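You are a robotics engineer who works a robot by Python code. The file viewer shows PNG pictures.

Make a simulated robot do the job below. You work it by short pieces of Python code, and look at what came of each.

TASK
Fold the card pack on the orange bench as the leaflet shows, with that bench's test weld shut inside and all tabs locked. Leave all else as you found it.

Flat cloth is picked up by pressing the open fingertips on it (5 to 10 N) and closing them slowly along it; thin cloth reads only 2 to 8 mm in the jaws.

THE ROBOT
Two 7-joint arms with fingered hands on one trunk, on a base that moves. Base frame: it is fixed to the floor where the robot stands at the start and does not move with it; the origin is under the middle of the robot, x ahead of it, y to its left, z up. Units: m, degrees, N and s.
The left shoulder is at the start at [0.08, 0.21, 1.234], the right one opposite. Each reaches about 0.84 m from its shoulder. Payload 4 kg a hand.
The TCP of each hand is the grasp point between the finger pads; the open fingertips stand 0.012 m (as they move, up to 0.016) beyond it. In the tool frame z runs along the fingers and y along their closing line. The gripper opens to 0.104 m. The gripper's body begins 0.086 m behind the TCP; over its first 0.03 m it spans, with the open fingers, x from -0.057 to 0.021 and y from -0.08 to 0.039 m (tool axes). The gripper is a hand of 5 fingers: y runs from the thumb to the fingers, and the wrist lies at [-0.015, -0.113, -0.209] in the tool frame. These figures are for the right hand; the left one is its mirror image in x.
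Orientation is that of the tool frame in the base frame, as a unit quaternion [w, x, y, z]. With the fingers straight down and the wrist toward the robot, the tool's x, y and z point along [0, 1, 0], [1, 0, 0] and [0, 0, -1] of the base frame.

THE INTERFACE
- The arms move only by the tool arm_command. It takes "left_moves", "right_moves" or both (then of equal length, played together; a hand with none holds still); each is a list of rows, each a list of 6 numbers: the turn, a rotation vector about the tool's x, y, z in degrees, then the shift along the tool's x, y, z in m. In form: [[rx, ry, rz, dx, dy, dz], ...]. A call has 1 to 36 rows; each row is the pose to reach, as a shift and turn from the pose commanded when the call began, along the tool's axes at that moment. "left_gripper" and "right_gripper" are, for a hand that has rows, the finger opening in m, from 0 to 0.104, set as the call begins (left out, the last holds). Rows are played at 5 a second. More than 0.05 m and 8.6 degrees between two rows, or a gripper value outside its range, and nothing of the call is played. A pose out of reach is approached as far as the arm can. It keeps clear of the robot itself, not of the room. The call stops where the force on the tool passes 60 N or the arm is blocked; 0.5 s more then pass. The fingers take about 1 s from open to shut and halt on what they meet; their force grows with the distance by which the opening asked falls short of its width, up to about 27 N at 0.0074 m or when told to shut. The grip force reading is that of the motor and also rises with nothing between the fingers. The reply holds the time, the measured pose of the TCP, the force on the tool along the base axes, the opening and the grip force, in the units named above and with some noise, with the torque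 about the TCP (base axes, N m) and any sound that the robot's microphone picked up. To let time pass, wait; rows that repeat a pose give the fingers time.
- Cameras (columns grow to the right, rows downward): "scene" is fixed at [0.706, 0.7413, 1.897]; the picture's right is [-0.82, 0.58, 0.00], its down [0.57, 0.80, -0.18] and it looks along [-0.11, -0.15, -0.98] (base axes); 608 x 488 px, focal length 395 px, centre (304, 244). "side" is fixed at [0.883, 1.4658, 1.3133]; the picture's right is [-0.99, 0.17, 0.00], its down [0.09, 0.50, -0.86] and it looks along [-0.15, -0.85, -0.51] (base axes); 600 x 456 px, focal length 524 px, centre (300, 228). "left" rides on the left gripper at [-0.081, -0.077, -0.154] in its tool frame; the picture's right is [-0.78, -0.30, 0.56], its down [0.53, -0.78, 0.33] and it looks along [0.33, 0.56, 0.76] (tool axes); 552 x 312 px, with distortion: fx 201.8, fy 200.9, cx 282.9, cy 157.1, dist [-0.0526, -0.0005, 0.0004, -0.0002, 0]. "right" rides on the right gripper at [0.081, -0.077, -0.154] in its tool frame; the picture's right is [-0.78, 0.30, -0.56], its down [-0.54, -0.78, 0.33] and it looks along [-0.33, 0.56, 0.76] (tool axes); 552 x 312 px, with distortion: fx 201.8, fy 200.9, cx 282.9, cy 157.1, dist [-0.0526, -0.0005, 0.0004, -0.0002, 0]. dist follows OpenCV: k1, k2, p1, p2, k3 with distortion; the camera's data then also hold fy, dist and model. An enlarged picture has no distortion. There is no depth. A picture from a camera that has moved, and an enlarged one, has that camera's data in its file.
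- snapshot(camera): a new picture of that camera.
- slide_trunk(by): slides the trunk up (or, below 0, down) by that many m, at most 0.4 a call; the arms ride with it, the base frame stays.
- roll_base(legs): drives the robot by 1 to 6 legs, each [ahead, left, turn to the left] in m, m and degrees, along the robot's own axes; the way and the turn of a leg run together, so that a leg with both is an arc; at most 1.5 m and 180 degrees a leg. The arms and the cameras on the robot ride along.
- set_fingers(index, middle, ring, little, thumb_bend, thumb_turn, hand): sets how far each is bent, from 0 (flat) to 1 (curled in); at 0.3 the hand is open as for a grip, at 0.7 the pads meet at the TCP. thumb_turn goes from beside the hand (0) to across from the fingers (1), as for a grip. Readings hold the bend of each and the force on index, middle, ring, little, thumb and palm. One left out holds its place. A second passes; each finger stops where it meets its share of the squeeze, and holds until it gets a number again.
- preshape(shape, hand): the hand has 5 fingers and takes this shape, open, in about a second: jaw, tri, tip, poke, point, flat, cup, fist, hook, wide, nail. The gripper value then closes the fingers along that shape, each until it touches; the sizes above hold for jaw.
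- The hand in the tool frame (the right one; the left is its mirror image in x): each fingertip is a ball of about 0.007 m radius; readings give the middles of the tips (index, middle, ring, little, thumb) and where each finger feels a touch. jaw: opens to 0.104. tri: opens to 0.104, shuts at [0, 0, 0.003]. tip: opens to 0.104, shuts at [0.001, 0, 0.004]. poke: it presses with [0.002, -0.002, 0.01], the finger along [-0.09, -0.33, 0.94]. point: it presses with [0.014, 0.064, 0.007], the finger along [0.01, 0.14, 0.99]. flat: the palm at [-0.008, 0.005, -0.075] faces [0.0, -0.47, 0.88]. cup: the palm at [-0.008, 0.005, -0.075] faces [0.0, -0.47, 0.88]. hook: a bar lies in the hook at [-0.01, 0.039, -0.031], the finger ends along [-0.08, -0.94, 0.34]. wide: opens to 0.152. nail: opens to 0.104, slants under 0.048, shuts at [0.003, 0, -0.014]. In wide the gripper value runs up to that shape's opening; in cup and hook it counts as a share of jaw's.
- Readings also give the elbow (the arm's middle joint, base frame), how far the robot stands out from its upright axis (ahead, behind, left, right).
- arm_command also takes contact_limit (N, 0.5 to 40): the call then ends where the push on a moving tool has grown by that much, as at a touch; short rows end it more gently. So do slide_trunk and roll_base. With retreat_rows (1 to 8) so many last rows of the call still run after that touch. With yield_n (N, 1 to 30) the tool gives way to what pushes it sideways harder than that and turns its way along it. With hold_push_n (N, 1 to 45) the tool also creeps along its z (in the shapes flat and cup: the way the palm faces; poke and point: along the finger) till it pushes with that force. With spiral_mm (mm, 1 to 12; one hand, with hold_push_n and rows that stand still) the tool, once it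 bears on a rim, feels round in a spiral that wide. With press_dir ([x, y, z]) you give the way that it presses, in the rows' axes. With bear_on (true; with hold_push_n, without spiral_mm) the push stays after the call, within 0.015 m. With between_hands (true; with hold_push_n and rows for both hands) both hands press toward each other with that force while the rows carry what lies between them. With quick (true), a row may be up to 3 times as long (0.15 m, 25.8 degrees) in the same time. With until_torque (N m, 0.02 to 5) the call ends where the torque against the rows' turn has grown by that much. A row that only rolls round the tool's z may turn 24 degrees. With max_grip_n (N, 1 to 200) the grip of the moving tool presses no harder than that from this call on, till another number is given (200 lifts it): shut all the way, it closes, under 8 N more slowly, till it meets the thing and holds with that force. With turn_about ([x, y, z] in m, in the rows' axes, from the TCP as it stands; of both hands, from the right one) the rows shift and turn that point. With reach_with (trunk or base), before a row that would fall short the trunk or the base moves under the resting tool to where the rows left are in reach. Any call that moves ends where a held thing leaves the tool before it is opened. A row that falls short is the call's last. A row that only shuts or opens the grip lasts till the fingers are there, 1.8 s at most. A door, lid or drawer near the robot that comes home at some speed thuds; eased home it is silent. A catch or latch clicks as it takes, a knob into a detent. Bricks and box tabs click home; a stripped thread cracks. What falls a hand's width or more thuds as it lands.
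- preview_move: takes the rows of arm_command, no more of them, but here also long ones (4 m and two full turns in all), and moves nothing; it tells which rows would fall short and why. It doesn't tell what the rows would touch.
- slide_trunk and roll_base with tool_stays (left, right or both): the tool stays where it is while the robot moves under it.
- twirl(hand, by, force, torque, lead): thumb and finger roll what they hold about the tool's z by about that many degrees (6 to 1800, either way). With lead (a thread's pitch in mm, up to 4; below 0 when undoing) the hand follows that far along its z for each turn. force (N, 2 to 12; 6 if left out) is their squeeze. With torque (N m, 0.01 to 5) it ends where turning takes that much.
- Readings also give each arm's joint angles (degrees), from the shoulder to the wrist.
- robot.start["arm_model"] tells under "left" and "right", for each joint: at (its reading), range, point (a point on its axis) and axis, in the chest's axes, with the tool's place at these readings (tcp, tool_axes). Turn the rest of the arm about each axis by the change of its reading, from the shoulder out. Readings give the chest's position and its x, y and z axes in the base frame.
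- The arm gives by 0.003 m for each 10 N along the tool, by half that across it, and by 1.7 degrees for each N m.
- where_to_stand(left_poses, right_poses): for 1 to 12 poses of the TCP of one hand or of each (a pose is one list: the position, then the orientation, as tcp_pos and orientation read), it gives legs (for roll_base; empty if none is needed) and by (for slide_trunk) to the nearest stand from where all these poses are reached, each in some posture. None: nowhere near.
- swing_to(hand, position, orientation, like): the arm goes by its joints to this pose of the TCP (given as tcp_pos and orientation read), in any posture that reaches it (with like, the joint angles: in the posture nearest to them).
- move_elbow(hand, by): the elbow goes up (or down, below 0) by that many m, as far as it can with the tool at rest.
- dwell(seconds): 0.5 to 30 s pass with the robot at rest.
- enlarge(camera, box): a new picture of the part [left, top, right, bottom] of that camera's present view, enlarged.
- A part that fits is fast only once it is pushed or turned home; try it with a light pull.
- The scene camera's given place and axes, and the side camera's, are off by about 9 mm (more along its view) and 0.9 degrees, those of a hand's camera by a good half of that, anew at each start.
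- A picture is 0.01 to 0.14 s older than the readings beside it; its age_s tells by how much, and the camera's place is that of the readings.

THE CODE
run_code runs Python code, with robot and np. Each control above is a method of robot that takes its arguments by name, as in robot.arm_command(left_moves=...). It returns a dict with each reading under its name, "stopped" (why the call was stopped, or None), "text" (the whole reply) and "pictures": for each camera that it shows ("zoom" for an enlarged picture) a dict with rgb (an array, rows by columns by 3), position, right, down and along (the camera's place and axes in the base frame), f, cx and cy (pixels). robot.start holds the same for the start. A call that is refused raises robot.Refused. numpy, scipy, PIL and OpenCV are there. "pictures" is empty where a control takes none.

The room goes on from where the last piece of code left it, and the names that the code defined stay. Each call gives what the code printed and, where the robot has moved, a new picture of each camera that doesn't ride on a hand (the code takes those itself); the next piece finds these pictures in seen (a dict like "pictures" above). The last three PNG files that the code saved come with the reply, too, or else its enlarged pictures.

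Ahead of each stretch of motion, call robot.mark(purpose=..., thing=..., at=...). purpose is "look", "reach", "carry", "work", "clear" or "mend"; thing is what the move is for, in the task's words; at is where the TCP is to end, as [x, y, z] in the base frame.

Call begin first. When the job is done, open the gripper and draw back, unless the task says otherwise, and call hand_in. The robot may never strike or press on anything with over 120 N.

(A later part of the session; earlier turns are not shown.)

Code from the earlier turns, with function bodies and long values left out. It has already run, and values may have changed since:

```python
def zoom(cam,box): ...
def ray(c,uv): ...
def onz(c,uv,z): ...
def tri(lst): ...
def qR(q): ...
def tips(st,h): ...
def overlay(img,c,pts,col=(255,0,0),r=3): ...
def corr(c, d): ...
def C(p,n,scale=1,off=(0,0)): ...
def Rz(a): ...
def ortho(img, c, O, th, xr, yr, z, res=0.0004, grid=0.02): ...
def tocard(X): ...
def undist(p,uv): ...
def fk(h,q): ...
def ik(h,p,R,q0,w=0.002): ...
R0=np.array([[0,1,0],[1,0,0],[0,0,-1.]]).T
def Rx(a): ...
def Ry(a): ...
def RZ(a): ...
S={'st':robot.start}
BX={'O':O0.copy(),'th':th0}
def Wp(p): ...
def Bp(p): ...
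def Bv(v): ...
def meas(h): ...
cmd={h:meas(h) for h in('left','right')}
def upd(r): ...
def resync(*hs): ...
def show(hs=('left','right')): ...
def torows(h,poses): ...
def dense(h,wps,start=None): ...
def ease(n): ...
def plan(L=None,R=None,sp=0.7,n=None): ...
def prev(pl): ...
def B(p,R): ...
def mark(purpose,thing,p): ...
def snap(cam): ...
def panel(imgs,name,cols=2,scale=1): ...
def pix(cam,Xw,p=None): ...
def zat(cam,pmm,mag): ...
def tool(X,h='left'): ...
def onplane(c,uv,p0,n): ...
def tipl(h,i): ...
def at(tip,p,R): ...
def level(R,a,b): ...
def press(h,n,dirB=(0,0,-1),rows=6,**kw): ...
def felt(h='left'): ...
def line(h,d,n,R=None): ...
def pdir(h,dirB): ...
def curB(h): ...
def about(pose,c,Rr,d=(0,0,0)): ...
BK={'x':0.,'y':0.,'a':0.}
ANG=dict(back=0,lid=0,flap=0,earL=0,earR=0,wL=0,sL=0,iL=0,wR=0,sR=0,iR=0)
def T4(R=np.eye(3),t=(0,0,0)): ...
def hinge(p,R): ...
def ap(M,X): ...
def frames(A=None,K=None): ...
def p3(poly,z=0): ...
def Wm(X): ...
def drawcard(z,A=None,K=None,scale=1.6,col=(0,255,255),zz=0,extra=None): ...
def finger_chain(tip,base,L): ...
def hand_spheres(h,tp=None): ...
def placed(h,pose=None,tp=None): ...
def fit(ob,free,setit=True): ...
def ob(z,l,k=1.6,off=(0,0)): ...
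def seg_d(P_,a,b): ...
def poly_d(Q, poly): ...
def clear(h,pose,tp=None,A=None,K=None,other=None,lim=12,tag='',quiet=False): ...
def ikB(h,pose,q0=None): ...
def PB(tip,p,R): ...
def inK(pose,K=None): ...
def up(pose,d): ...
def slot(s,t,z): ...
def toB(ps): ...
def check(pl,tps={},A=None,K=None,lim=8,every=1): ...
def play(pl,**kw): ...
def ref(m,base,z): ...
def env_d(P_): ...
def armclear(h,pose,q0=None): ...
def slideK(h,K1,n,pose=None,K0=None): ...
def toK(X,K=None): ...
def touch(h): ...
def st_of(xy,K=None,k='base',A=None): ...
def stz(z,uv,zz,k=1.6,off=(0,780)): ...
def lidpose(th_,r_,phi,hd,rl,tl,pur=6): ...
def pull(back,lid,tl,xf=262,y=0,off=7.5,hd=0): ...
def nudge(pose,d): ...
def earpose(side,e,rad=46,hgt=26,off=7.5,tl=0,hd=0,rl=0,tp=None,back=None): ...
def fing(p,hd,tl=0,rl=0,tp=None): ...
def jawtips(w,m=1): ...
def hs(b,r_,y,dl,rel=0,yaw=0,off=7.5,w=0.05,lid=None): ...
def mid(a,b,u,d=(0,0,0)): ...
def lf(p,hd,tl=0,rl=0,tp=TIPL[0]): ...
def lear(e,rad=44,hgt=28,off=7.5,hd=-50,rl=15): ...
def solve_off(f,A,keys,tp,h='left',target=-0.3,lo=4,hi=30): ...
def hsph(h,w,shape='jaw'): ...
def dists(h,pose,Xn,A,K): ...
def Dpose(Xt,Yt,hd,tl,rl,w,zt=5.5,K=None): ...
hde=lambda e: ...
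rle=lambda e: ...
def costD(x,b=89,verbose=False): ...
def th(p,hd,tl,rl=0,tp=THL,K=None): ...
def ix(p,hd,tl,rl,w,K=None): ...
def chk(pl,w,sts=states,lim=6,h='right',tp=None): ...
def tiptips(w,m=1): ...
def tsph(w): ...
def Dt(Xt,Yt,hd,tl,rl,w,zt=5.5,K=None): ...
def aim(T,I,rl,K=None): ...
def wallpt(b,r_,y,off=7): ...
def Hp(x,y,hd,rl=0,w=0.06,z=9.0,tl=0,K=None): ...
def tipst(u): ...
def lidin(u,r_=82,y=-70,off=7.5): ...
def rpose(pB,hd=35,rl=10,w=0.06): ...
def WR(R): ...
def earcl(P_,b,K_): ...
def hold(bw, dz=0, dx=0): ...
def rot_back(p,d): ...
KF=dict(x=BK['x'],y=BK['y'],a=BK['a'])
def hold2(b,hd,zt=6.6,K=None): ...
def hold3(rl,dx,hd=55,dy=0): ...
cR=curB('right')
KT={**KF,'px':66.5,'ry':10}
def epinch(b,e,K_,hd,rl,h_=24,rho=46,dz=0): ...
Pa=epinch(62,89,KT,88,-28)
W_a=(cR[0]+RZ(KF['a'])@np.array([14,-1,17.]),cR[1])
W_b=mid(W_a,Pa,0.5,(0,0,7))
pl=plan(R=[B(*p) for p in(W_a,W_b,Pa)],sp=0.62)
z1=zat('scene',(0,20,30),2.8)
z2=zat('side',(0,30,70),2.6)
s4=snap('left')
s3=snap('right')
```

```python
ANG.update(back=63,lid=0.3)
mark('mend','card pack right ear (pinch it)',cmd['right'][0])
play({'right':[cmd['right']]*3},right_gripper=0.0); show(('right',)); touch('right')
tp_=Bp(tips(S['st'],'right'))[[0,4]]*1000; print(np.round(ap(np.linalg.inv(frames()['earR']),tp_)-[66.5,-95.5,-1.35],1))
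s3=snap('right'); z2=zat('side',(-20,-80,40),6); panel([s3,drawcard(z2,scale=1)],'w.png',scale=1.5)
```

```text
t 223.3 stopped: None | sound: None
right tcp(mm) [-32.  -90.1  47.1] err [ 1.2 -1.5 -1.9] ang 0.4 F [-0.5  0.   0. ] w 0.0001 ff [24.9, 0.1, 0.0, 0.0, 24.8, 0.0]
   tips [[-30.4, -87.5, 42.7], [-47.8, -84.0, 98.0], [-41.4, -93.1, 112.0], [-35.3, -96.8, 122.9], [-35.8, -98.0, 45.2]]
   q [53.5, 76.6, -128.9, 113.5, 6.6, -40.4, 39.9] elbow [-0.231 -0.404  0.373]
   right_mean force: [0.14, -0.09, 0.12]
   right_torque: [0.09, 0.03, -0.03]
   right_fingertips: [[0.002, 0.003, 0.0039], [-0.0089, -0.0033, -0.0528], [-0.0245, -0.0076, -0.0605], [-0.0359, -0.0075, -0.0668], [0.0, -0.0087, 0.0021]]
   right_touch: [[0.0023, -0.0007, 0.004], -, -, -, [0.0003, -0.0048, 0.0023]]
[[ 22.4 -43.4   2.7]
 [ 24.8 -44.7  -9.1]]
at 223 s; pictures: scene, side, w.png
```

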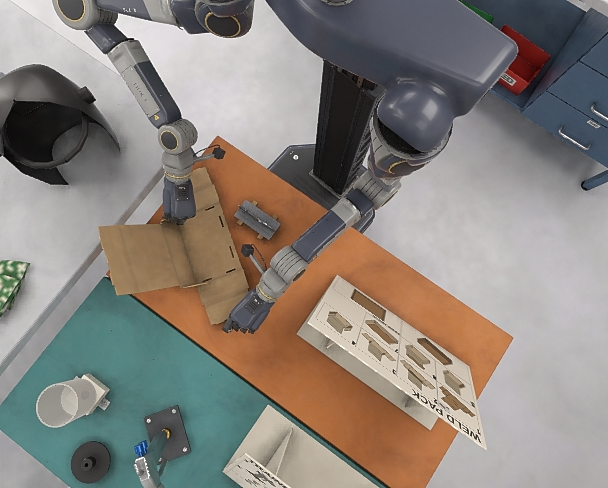

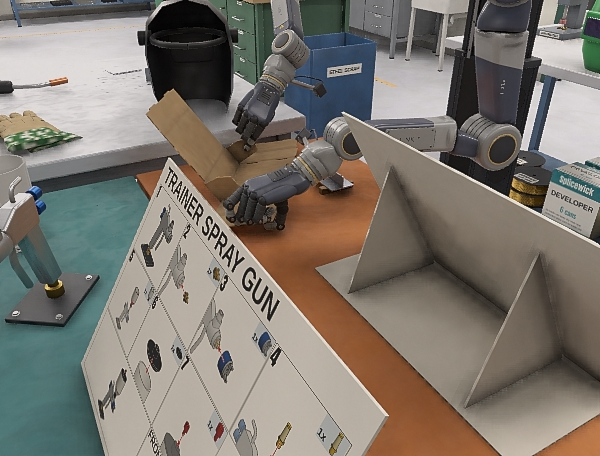

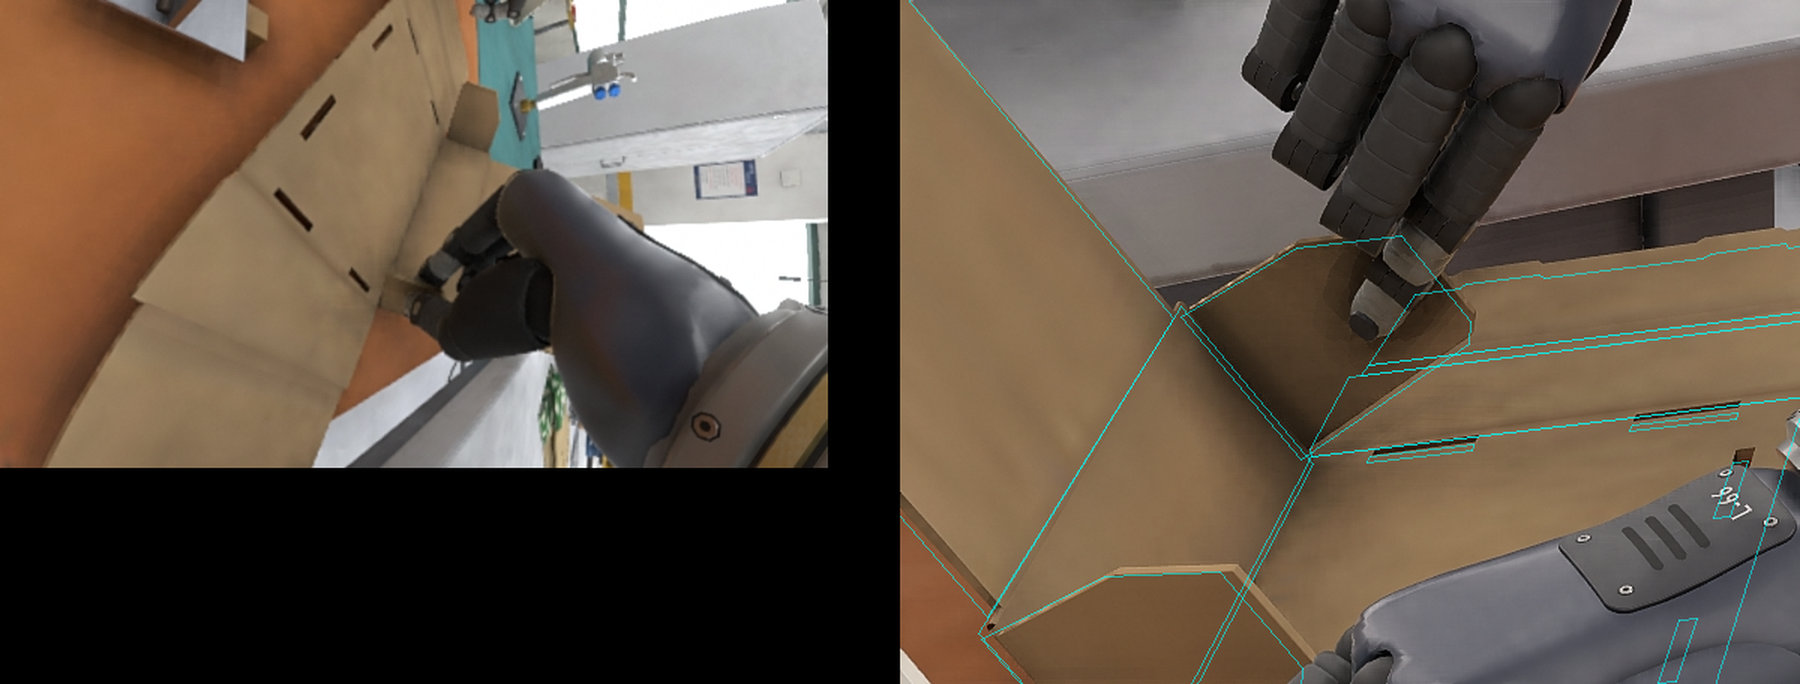

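```python
PC=np.array([1,-2.8,3.])
def epin(b,e,hd,rl,K_=None,h_=23.6,rho=44):
    c=ap(frames(dict(back=b,earR=e),K_ or KF)['earR'],(66.5+h_,-95.5-rho,-1.35)); return PB(PC,c,RZ(KF['a']+hd)@Rx(rl)@R0)
resync('right'); print(np.round(curB('right')[0]-epin(52.5,86,88,-28)[0],1))
wp=[epin(60,87,88,-29),epin(70,90,89,-30),epin(80,95,92,-31),epin(89,100,96,-32)]
pl=plan(R=[B(*p) for p in wp],n=13)
mark('work','card pack back wall',B(*wp[-1])[0])
play(pl); show(); touch('right')
BK['ry']=0; BK.update(py=-99,rx=2); ANG.update(back=88,earR=99,wL=4)
z1=zat('scene',(0,20,30),2.8); z2=zat('side',(0,30,80),2.5); s4=snap('left'); s3=snap('right')
panel([drawcard(z1),drawcard(z2)],'v.png',cols=2); panel([s3,s4],'w.png',scale=1.7)
```

```text
[-0.6 -0.6 -0.2]
t 226.2 stopped: None | sound: None
left tcp(mm) [ 62.7 211.    9. ] err [-1.  -0.4 -0.1] ang 0.1 F [-0.4  1.  -0.6] w 0.0447 ff [0.1, 0.0, 0.1, 0.0, 1.0, 0.0]
   tips [[84.9, 210.5, 31.8], [42.5, 219.9, 52.3], [37.2, 237.7, 58.0], [35.6, 247.3, 64.0], [29.3, 210.5, 12.8]]
   q [-42.8, 0.0, 36.5, 93.3, -6.8, -36.6, 8.2] elbow [-0.414  0.266  0.131]
right tcp(mm) [-46.7 -67.8  28.2] err [-0.7  1.   2.1] ang 0.2 F [-2.6 -2.6  6.7] w 0.0001 ff [27.5, 0.0, 0.0, 0.0, 30.2, 0.1]
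   tips [[-45.2, -65.2, 23.8], [-68.7, -59.2, 82.1], [-61.2, -65.2, 96.8], [-55.0, -69.1, 108.1], [-50.9, -74.6, 25.6]]
   q [52.8, 71.4, -133.4, 112.3, -5.1, -39.5, 38.7] elbow [-0.234 -0.399  0.345]
   right_torque: [-0.06, -0.17, -0.11]
   right_fingertips: [[0.002, 0.003, 0.0039], [-0.0088, -0.0012, -0.0582], [-0.0245, -0.0037, -0.0657], [-0.0367, -0.0047, -0.0714], [0.0022, -0.0079, 0.0016]]
   right_touch: [[0.0025, 0.0001, 0.0027], -, -, -, [0.0011, -0.0041, 0.0029]]
at 226 s; pictures: scene, side, v.png, w.png
```

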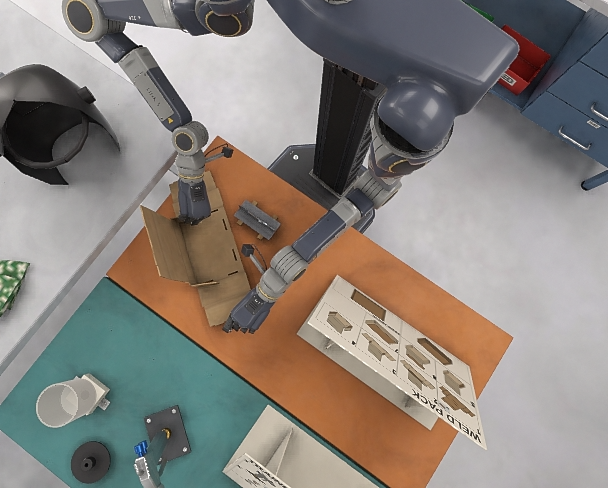

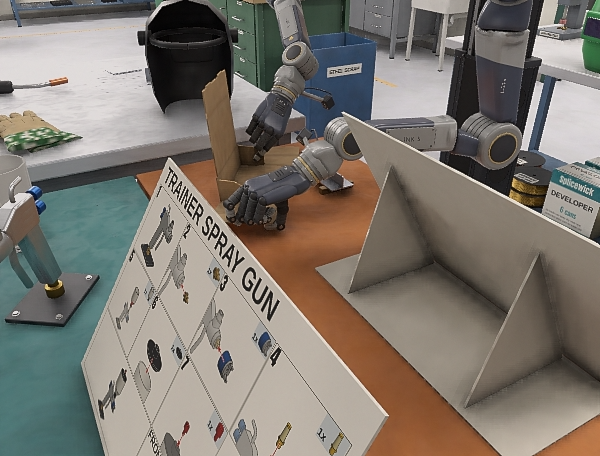

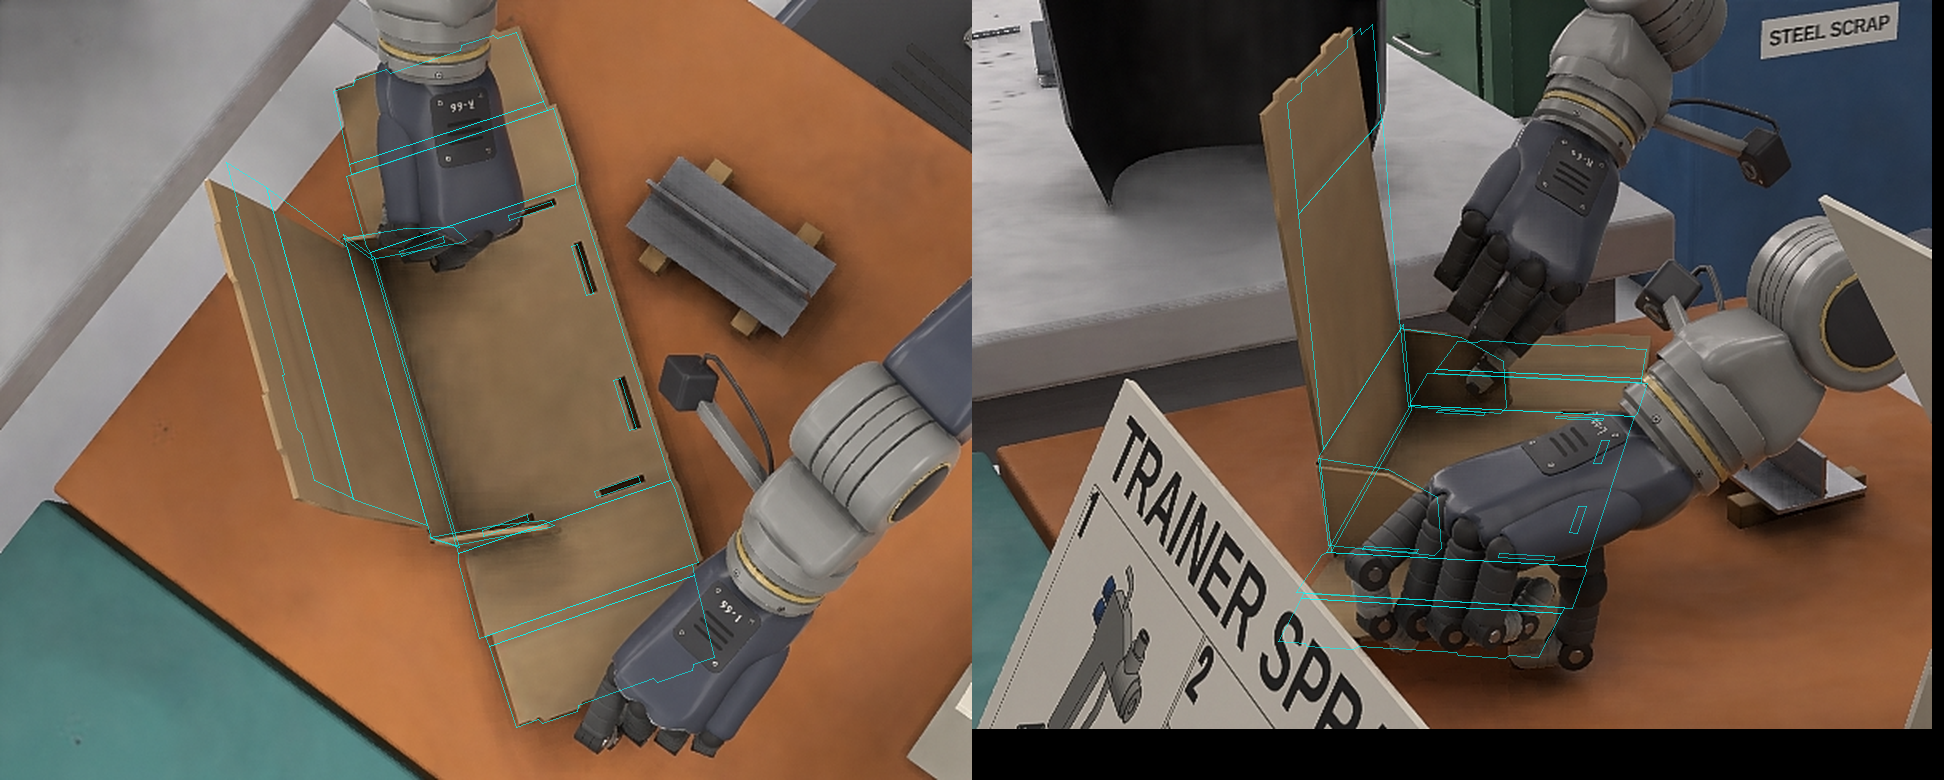

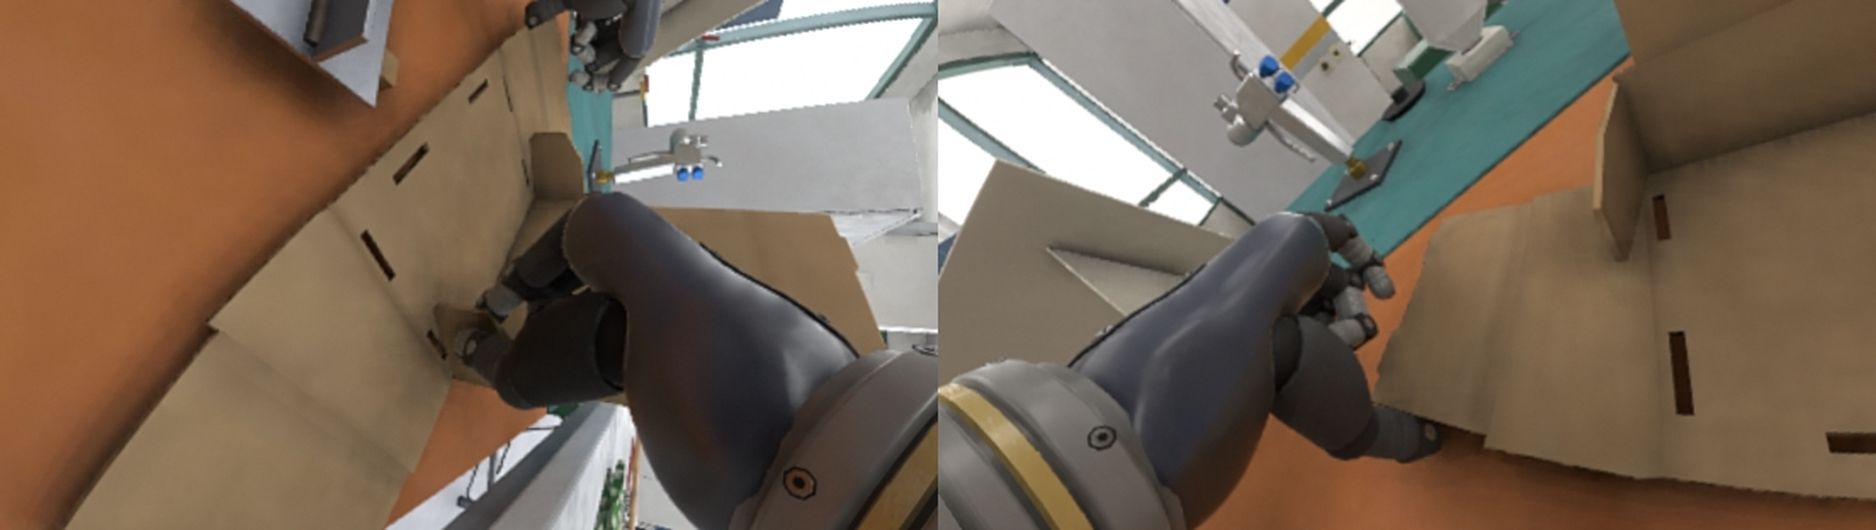

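```python
mark('work','card pack (hold it down)',meas('right')[0])
press('right',26,rows=8,bear_on=True); show(); touch('right'); touch('left')
BK.update(rx=0.5); ANG.update(back=91,lid=-2,earR=99,wL=8)
z1=zat('scene',(0,20,30),2.8); z2=zat('side',(0,30,80),2.5); s4=snap('left'); s3=snap('right')
panel([drawcard(z1),drawcard(z2)],'v.png',cols=2); panel([s3,s4],'w.png',scale=1.7)
```

```text
t 228.1 stopped: None | sound: None
left tcp(mm) [ 62.  212.7   9.7] err [-1.6  1.3  0.6] ang 0.1 F [ 1.2  0.9 -1.5] w 0.0447 ff [0.1, 0.0, 0.1, 0.1, 1.8, 0.0]
   tips [[84.3, 212.2, 32.5], [41.9, 221.6, 53.0], [36.6, 239.3, 58.7], [35.0, 249.0, 64.7], [28.7, 212.2, 13.5]]
   q [-42.7, 0.1, 36.6, 93.1, -6.8, -36.3, 8.1] elbow [-0.412  0.264  0.13 ]
right tcp(mm) [-48.1 -66.2  20.5] err [-1.4 -1.5 13.1] ang 0.7 F [-2.7 -3.  26.2] w 0.0001 ff [29.8, 0.0, 0.0, 0.0, 32.2, 0.0]
   tips [[-46.5, -63.6, 16.1], [-70.6, -58.1, 74.3], [-62.8, -64.4, 88.0], [-57.0, -68.1, 100.4], [-50.8, -73.3, 17.8]]
   q [53.4, 69.5, -133.9, 110.8, -7.2, -38.6, 38.6] elbow [-0.233 -0.397  0.339]
   right_mean force: [-1.78, -2.59, 18.57]
   right_torque: [-0.05, -0.15, -0.13]
   right_fingertips: [[0.002, 0.003, 0.0039], [-0.0088, -0.0012, -0.0582], [-0.0243, -0.0037, -0.0646], [-0.0367, -0.0047, -0.0714], [0.0011, -0.0076, 0.0024]]
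   right_touch: [[0.0031, 0.0, 0.0041], -, -, -, [-0.0002, -0.0039, 0.002]]
   left_mean force: [0.19, 0.86, -1.34]
   left_torque: [0.01, -0.09, -0.04]
   left_fingertips: [[0.0001, 0.0287, -0.0138], [0.0084, -0.0043, -0.0477], [0.026, -0.0077, -0.055], [0.0356, -0.0074, -0.0613], [-0.0014, -0.03, -0.015]]
   left_touch: [-, -, -, -, [-0.0014, -0.0393, -0.023]]
at 228 s; pictures: scene, side, v.png, w.png
```

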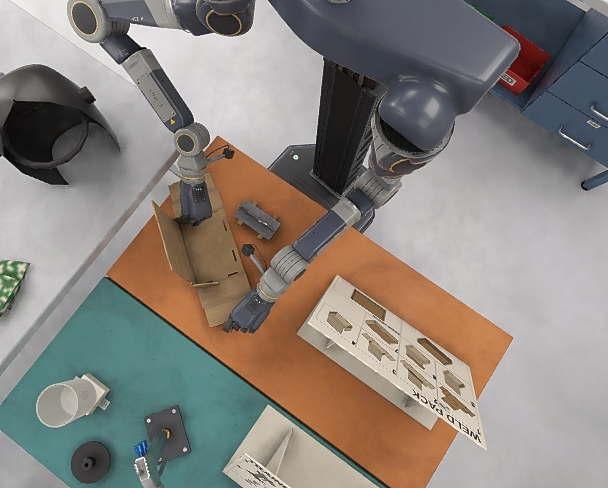

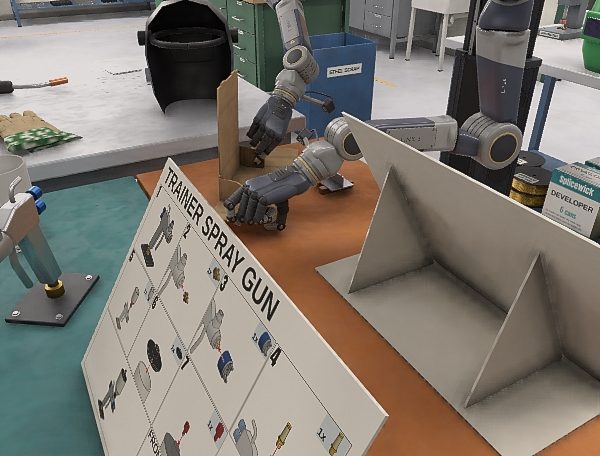

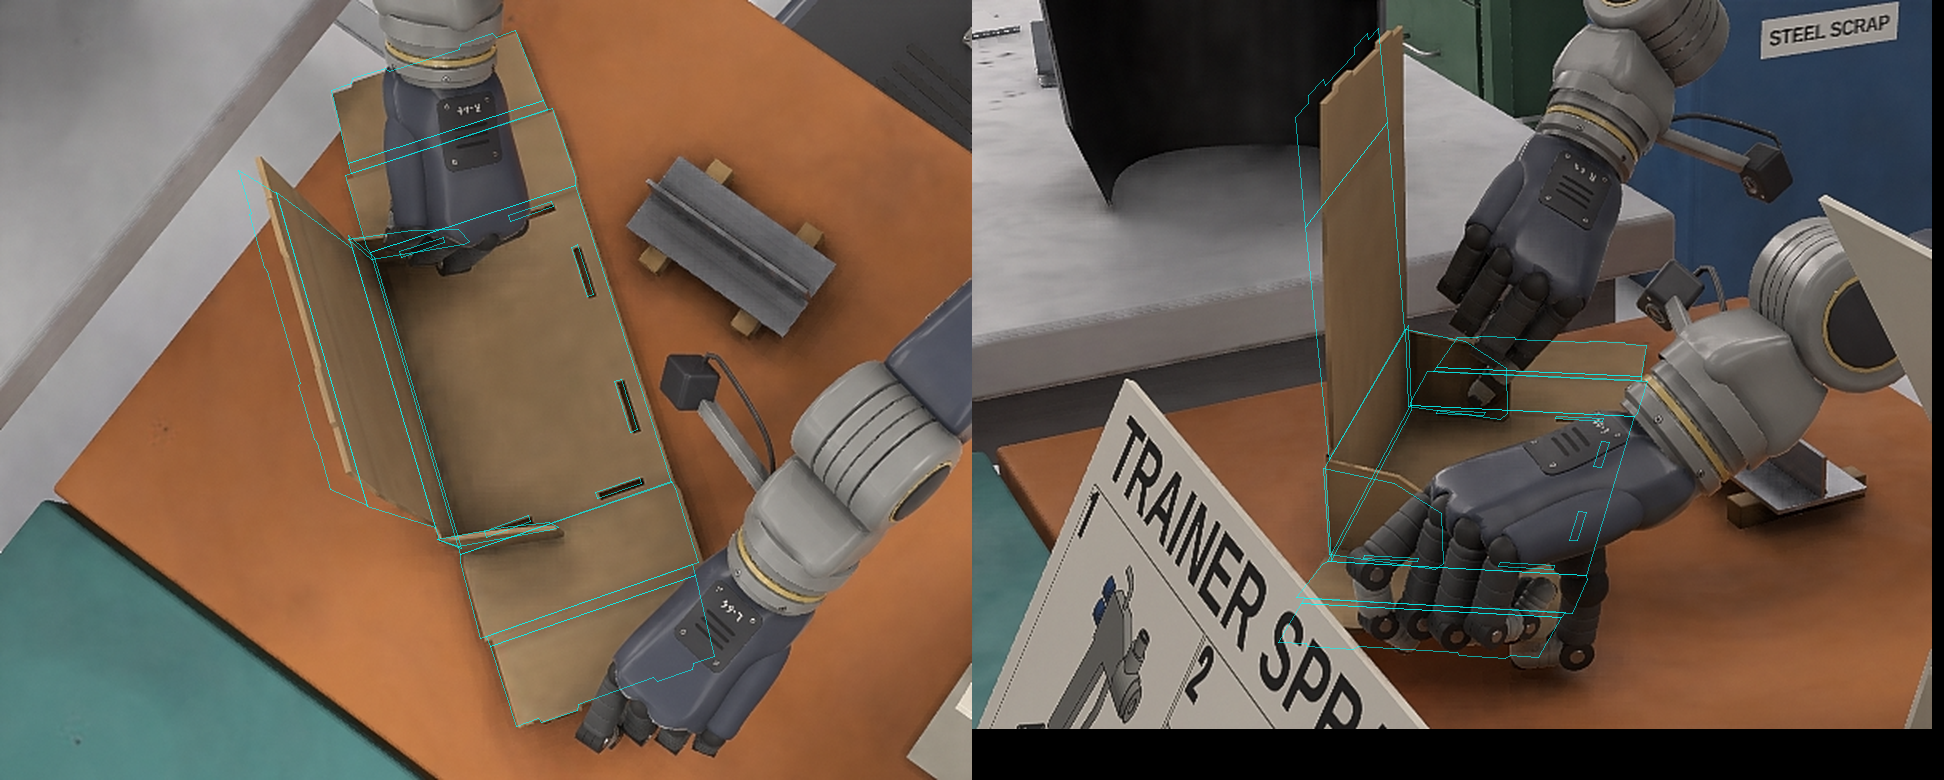

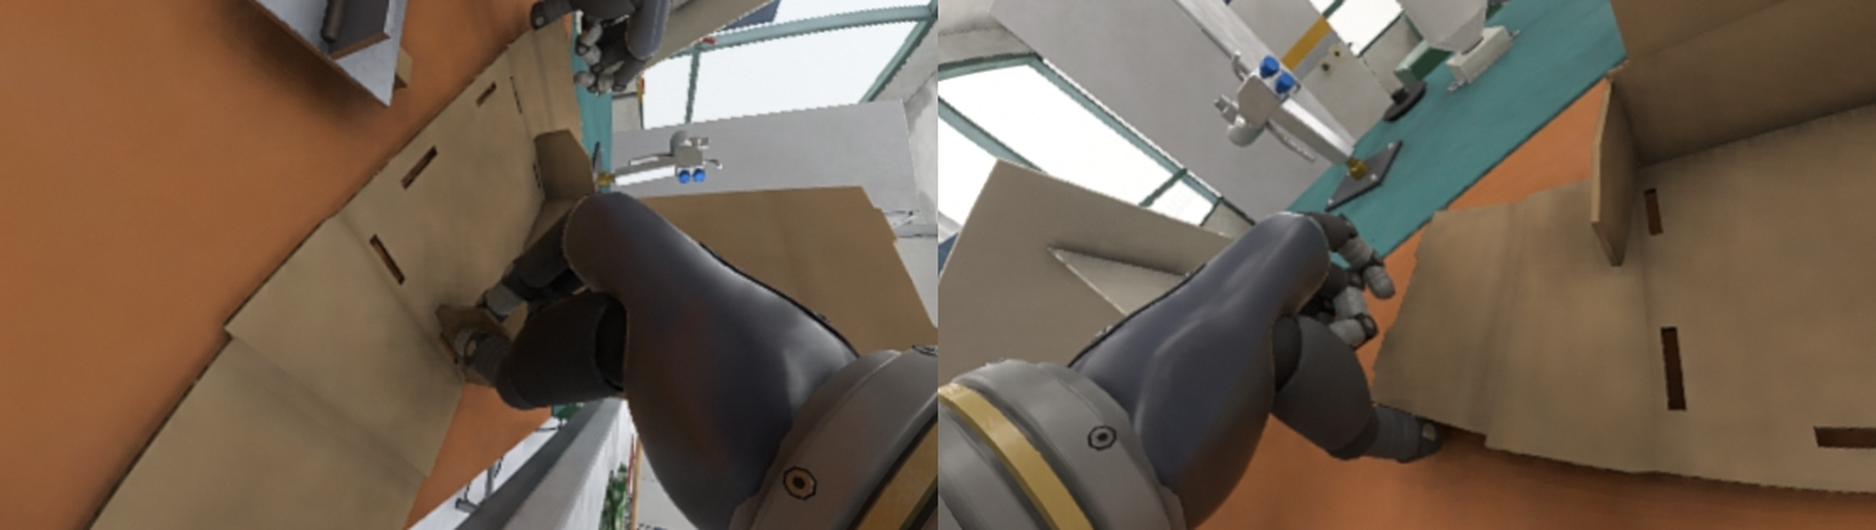

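```python
z3=zat('scene',(55,95,20),6); z4=zat('side',(55,95,30),6); z5=zoom('left',[280,0,552,190])
o=ob(z1,[((260,157),'flap',(291,-84.2,-1.3)),((348,471),'flap',(291,84.2,-1.3)),((441,540),'back',(119.5,95.5,-1.3)),((531,211),'base',(-35,-92)),((585,270),'base',(-54.4,-45)),((629,405),'base',(-54.4,45)),((620,487),'base',(-35,92))])
o+=ob(z2,[((1323,103),'flap',(291,84.2,-1.3)),((1401,31),'flap',(291,-84.2,-1.3)),((1326,461),'back',(119.5,95.5,-1.3))],off=(972,0))
fit(o,['x','y','a','rx','back','lid'])
panel([drawcard(z3),drawcard(z4)],'v.png',cols=2); panel([z5],'w.png',scale=2)
```

```text
{'x': np.float64(-23.6), 'y': np.float64(18.2), 'a': np.float64(-29.6), 'rx': np.float64(2.0), 'back': np.float64(91.7), 'lid': np.float64(0.9)} res [-1.1 -0.9  1.2  0.6 -0.8 -0.2  0.8  0.8 -0.4  0.5 -0.5  0.1  0.6  0.6 -0.1  2.1 -0.1 -2.8  0.7 -2. ]
at 228 s; pictures: v.png, w.png
```

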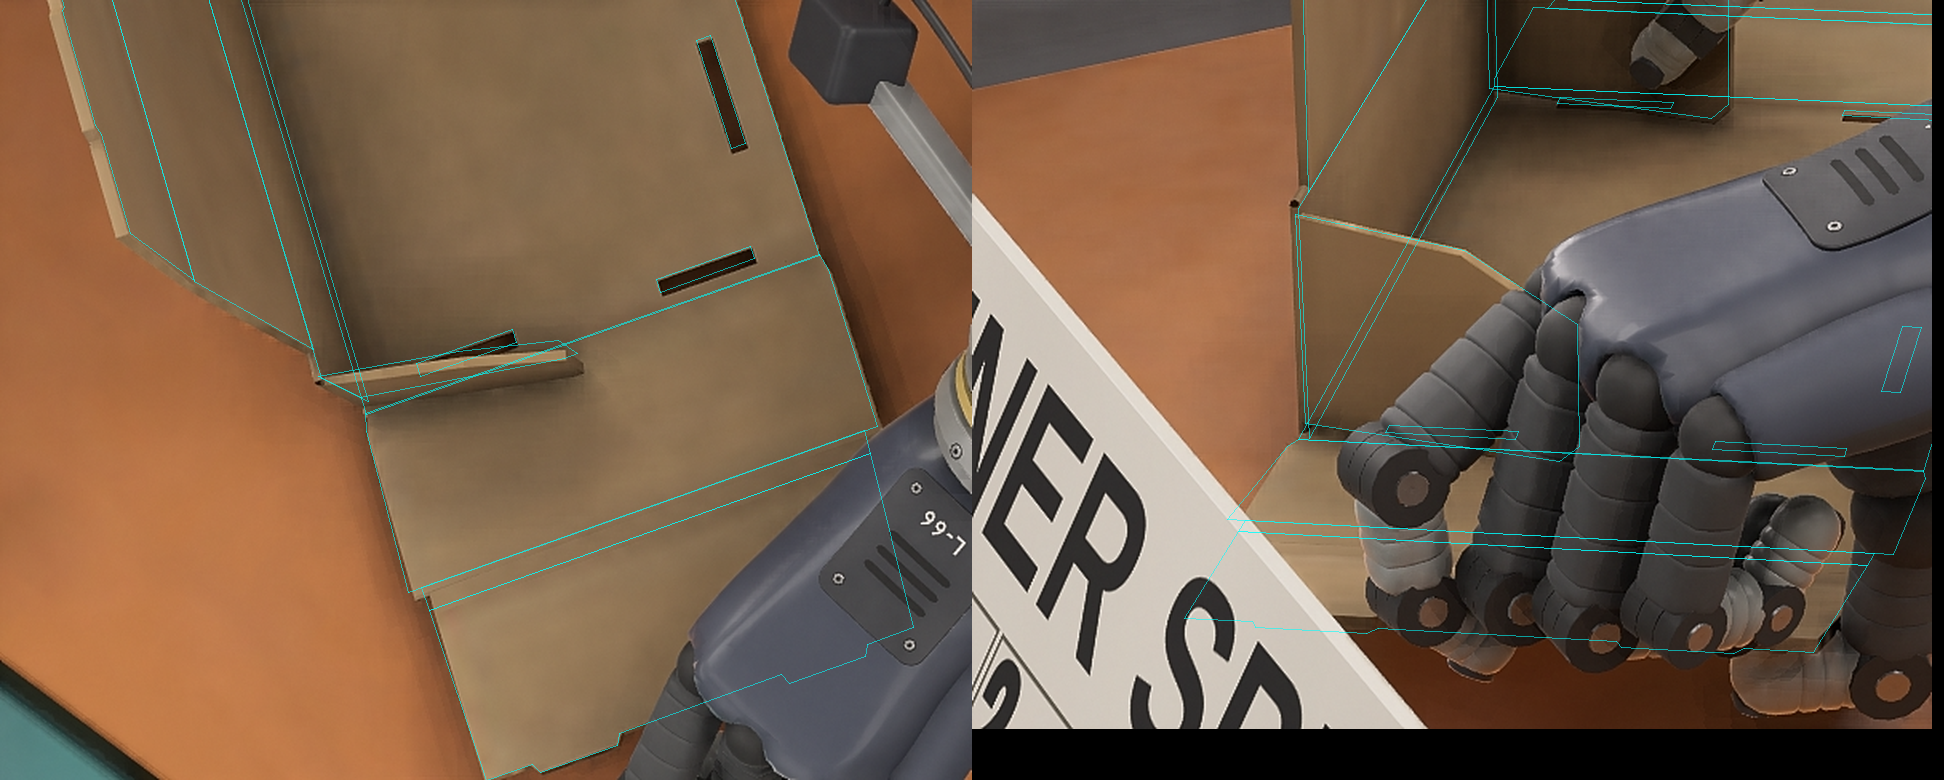

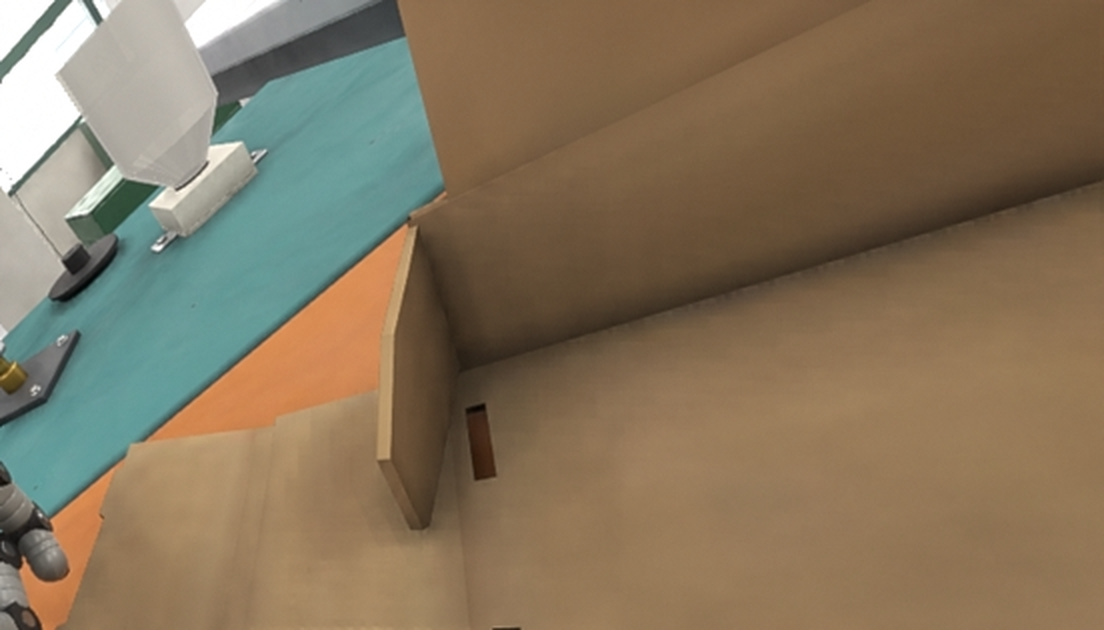

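```python
KF=dict(x=BK['x'],y=BK['y'],a=BK['a'])
TRc=np.array(S['st']['right_fingertips']); X,n=hand_spheres('right',TRc)
for f in('f1','f2','f3'): print(f,[np.round(x).tolist() for x,a in zip(X,n) if a.startswith(f)][3:])
p_,R_=meas('right'); mB=(Bp(p_)*1000,Rz(BX['th']).T@R_); pc=toK(mB[0]+mB[1]@np.array([1.5,-2.3,3.1]),KF); print('pinch',pc)
for rl in(-32,-22,-15,-10):
  for dx in(0,-5):
    P_=inK(PB((1.5,-2.3,3.1),(pc[0]+dx,pc[1],6.5),RZ(96)@Rx(rl)@R0),KF)
    for b in(91.5,86):
        c=clear('right',P_,TRc,A=dict(back=b,earR=100),K=KF,lim=9,quiet=True); print(rl,dx,b,{k:v for k,v in c.items() if not k.startswith(('bench','base','wR')) and 'tip' not in k and 'th' not in k})
z4=zat('side',(-45,-65,50),6); z3=zoom('left',[330,0,552,125]); XR=placed('right')[0]
panel([drawcard(z4,extra=XR[24:54],scale=2)],'v.png')
```

```text
f1 [[-8.0, 26.0, -41.0, 9.0], [-8.0, 25.0, -31.0, 9.0], [-9.0, 16.0, -34.0, 8.0], [-9.0, 8.0, -38.0, 8.0], [-9.0, -1.0, -41.0, 8.0], [-9.0, -1.0, -50.0, 7.0], [-9.0, -1.0, -58.0, 7.0]]
f2 [[-26.0, 19.0, -45.0, 9.0], [-26.0, 18.0, -35.0, 9.0], [-25.0, 10.0, -39.0, 8.0], [-25.0, 2.0, -43.0, 8.0], [-25.0, -6.0, -48.0, 8.0], [-25.0, -5.0, -56.0, 7.0], [-24.0, -4.0, -65.0, 7.0]]
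f3 [[-41.0, 12.0, -55.0, 9.0], [-40.0, 12.0, -46.0, 9.0], [-40.0, 6.0, -49.0, 8.0], [-39.0, -1.0, -52.0, 8.0], [-38.0, -7.0, -55.0, 8.0], [-38.0, -6.0, -63.0, 7.0], [-37.0, -5.0, -71.0, 7.0]]
pinch [ 21.0153 -87.7063  17.0197]
-32 0 91.5 {'earR:f1': 5.0, 'earR:f0': 2.3}
-32 0 86 {'earR:f2': 8.4, 'earR:f1': 1.9, 'earR:f0': 2.0}
-32 -5 91.5 {'earR:f1': 7.1, 'earR:f0': 1.6}
-32 -5 86 {'earR:f1': 4.0, 'earR:f0': 1.7}
-22 0 91.5 {'earR:f2': 6.8, 'earR:f1': 4.2, 'earR:f0': 2.8}
-22 0 86 {'earR:f2': 4.9, 'earR:f1': 1.8, 'earR:f0': 2.5}
-22 -5 91.5 {'earR:f2': 8.0, 'earR:f1': 5.9, 'earR:f0': 1.9}
-22 -5 86 {'earR:f2': 6.6, 'earR:f1': 3.0, 'earR:f0': 1.8}
-15 0 91.5 {'lid:palm': 8.4, 'lid:f3': 7.1, 'earR:f2': 5.8, 'earR:f1': 2.2, 'earR:f0': 3.2}
-15 0 86 {'earR:f2': 2.9, 'earR:f1': 0.4, 'earR:f0': 2.9}
-15 -5 91.5 {'earR:f2': 5.8, 'earR:f1': 4.6, 'earR:f0': 2.3}
-15 -5 86 {'earR:f2': 3.7, 'earR:f1': 2.4, 'earR:f0': 2.0}
-10 0 91.5 {'back:f3': 6.8, 'lid:palm': -0.7, 'lid:f3': 2.2, 'earR:f2': 4.9, 'earR:f1': 0.3, 'earR:f0': 3.5}
-10 0 86 {'lid:f3': 8.3, 'earR:f2': 2.5, 'earR:f1': -1.2, 'earR:f0': 3.2}
-10 -5 91.5 {'lid:palm': 4.2, 'lid:f3': 7.2, 'earR:f2': 4.8, 'earR:f1': 2.7, 'earR:f0': 2.6}
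-10 -5 86 {'earR:f2': 2.0, 'earR:f1': 0.9, 'earR:f0': 2.3}
at 228 s; pictures: v.png
```

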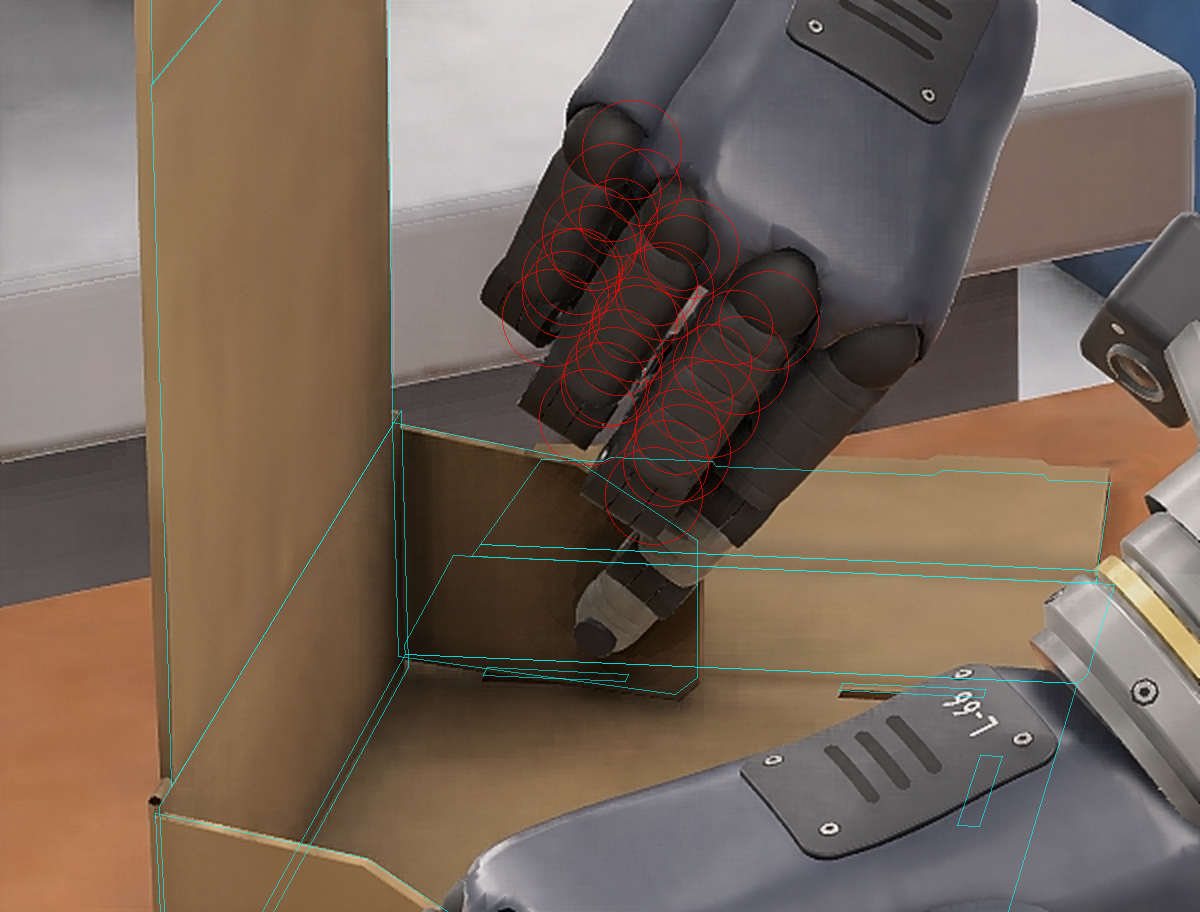

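```python
p_,R_=meas('right'); Fr=np.array(S['st']['right_ft_force']); cmd['right']=(p_-Fr*0.0005,cmd['right'][1])
cR=curB('right'); cen=cR[0]+cR[1]@np.array([1.5,-2.3,3.1])
Rt=RZ(KF['a']+96)@Rx(-15)@R0; tgt=(cen+RZ(KF['a'])@np.array([1.5,0,0])-Rt@np.array([1.5,-2.3,3.1]),Rt)
pl=plan(R=[B(*tgt)],n=6); pl['right']+=[pl['right'][-1]]*4
mark('work','card pack (hold it down)',B(*tgt)[0])
play(pl,max_grip_n=5,hold_push_n=12,press_dir=pdir('right',(0,0,-1))); show(); touch('right'); touch('left')
print(np.round(toK(Bp(tips(S['st'],'right'))*1000,KF),1))
z4=zat('side',(-45,-65,50),6); z2=zat('side',(0,30,80),2.5)
panel([drawcard(z4),drawcard(z2)],'v.png')
```

```text
t 230.4 stopped: None | sound: None
left tcp(mm) [ 63.1 213.2   8.6] err [-0.5  1.7 -0.5] ang 0.2 F [ 0.2  1.1 -0.4] w 0.0438 ff [0.1, 0.1, 0.0, 0.1, 0.9, 0.0]
   tips [[85.4, 212.7, 31.3], [43.1, 222.2, 51.9], [37.9, 240.0, 57.6], [36.3, 249.6, 63.6], [29.8, 212.7, 12.5]]
   q [-42.8, -0.1, 36.5, 93.4, -6.8, -36.6, 8.2] elbow [-0.413  0.269  0.132]
right tcp(mm) [-47.2 -67.9  12.4] err [-0.6 -0.2  3.7] ang 0.6 F [-1.2 -0.4  7.3] w 0.0001 ff [5.9, 0.0, 0.1, 0.1, 6.5, 0.0]
   tips [[-45.6, -63.8, 7.6], [-54.1, -67.2, 70.8], [-41.1, -74.5, 80.4], [-33.8, -79.4, 89.6], [-51.3, -77.5, 10.2]]
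   q [44.9, 83.3, -134.9, 104.1, 18.4, -18.5, 41.4] elbow [-0.191 -0.378  0.409]
   right_mean force: [-0.75, -0.76, 7.55]
   right_torque: [0.04, -0.01, -0.02]
   right_fingertips: [[0.0014, 0.0044, 0.0045], [-0.0088, -0.0025, -0.0581], [-0.0257, -0.0042, -0.0635], [-0.0364, -0.0059, -0.0701], [0.0006, -0.0105, 0.0022]]
   right_touch: [[0.0035, -0.0014, 0.0038], -, -, -, [0.0001, -0.0045, 0.0031]]
   left_mean force: [-0.81, 0.46, -0.65]
   left_torque: [-0.01, -0.03, -0.08]
   left_fingertips: [[0.0001, 0.0287, -0.0138], [0.0084, -0.0043, -0.0477], [0.026, -0.0077, -0.055], [0.0356, -0.0074, -0.0613], [-0.0014, -0.03, -0.015]]
   left_touch: [-, -, -, -, [-0.0012, -0.038, -0.0245]]
[[ 21.3 -82.2   7.6]
 [ 15.6 -89.3  70.8]
 [ 30.6 -89.3  80.4]
 [ 39.3 -89.9  89.6]
 [ 23.2 -96.9  10.2]]
at 230 s; pictures: scene, side, v.png
```

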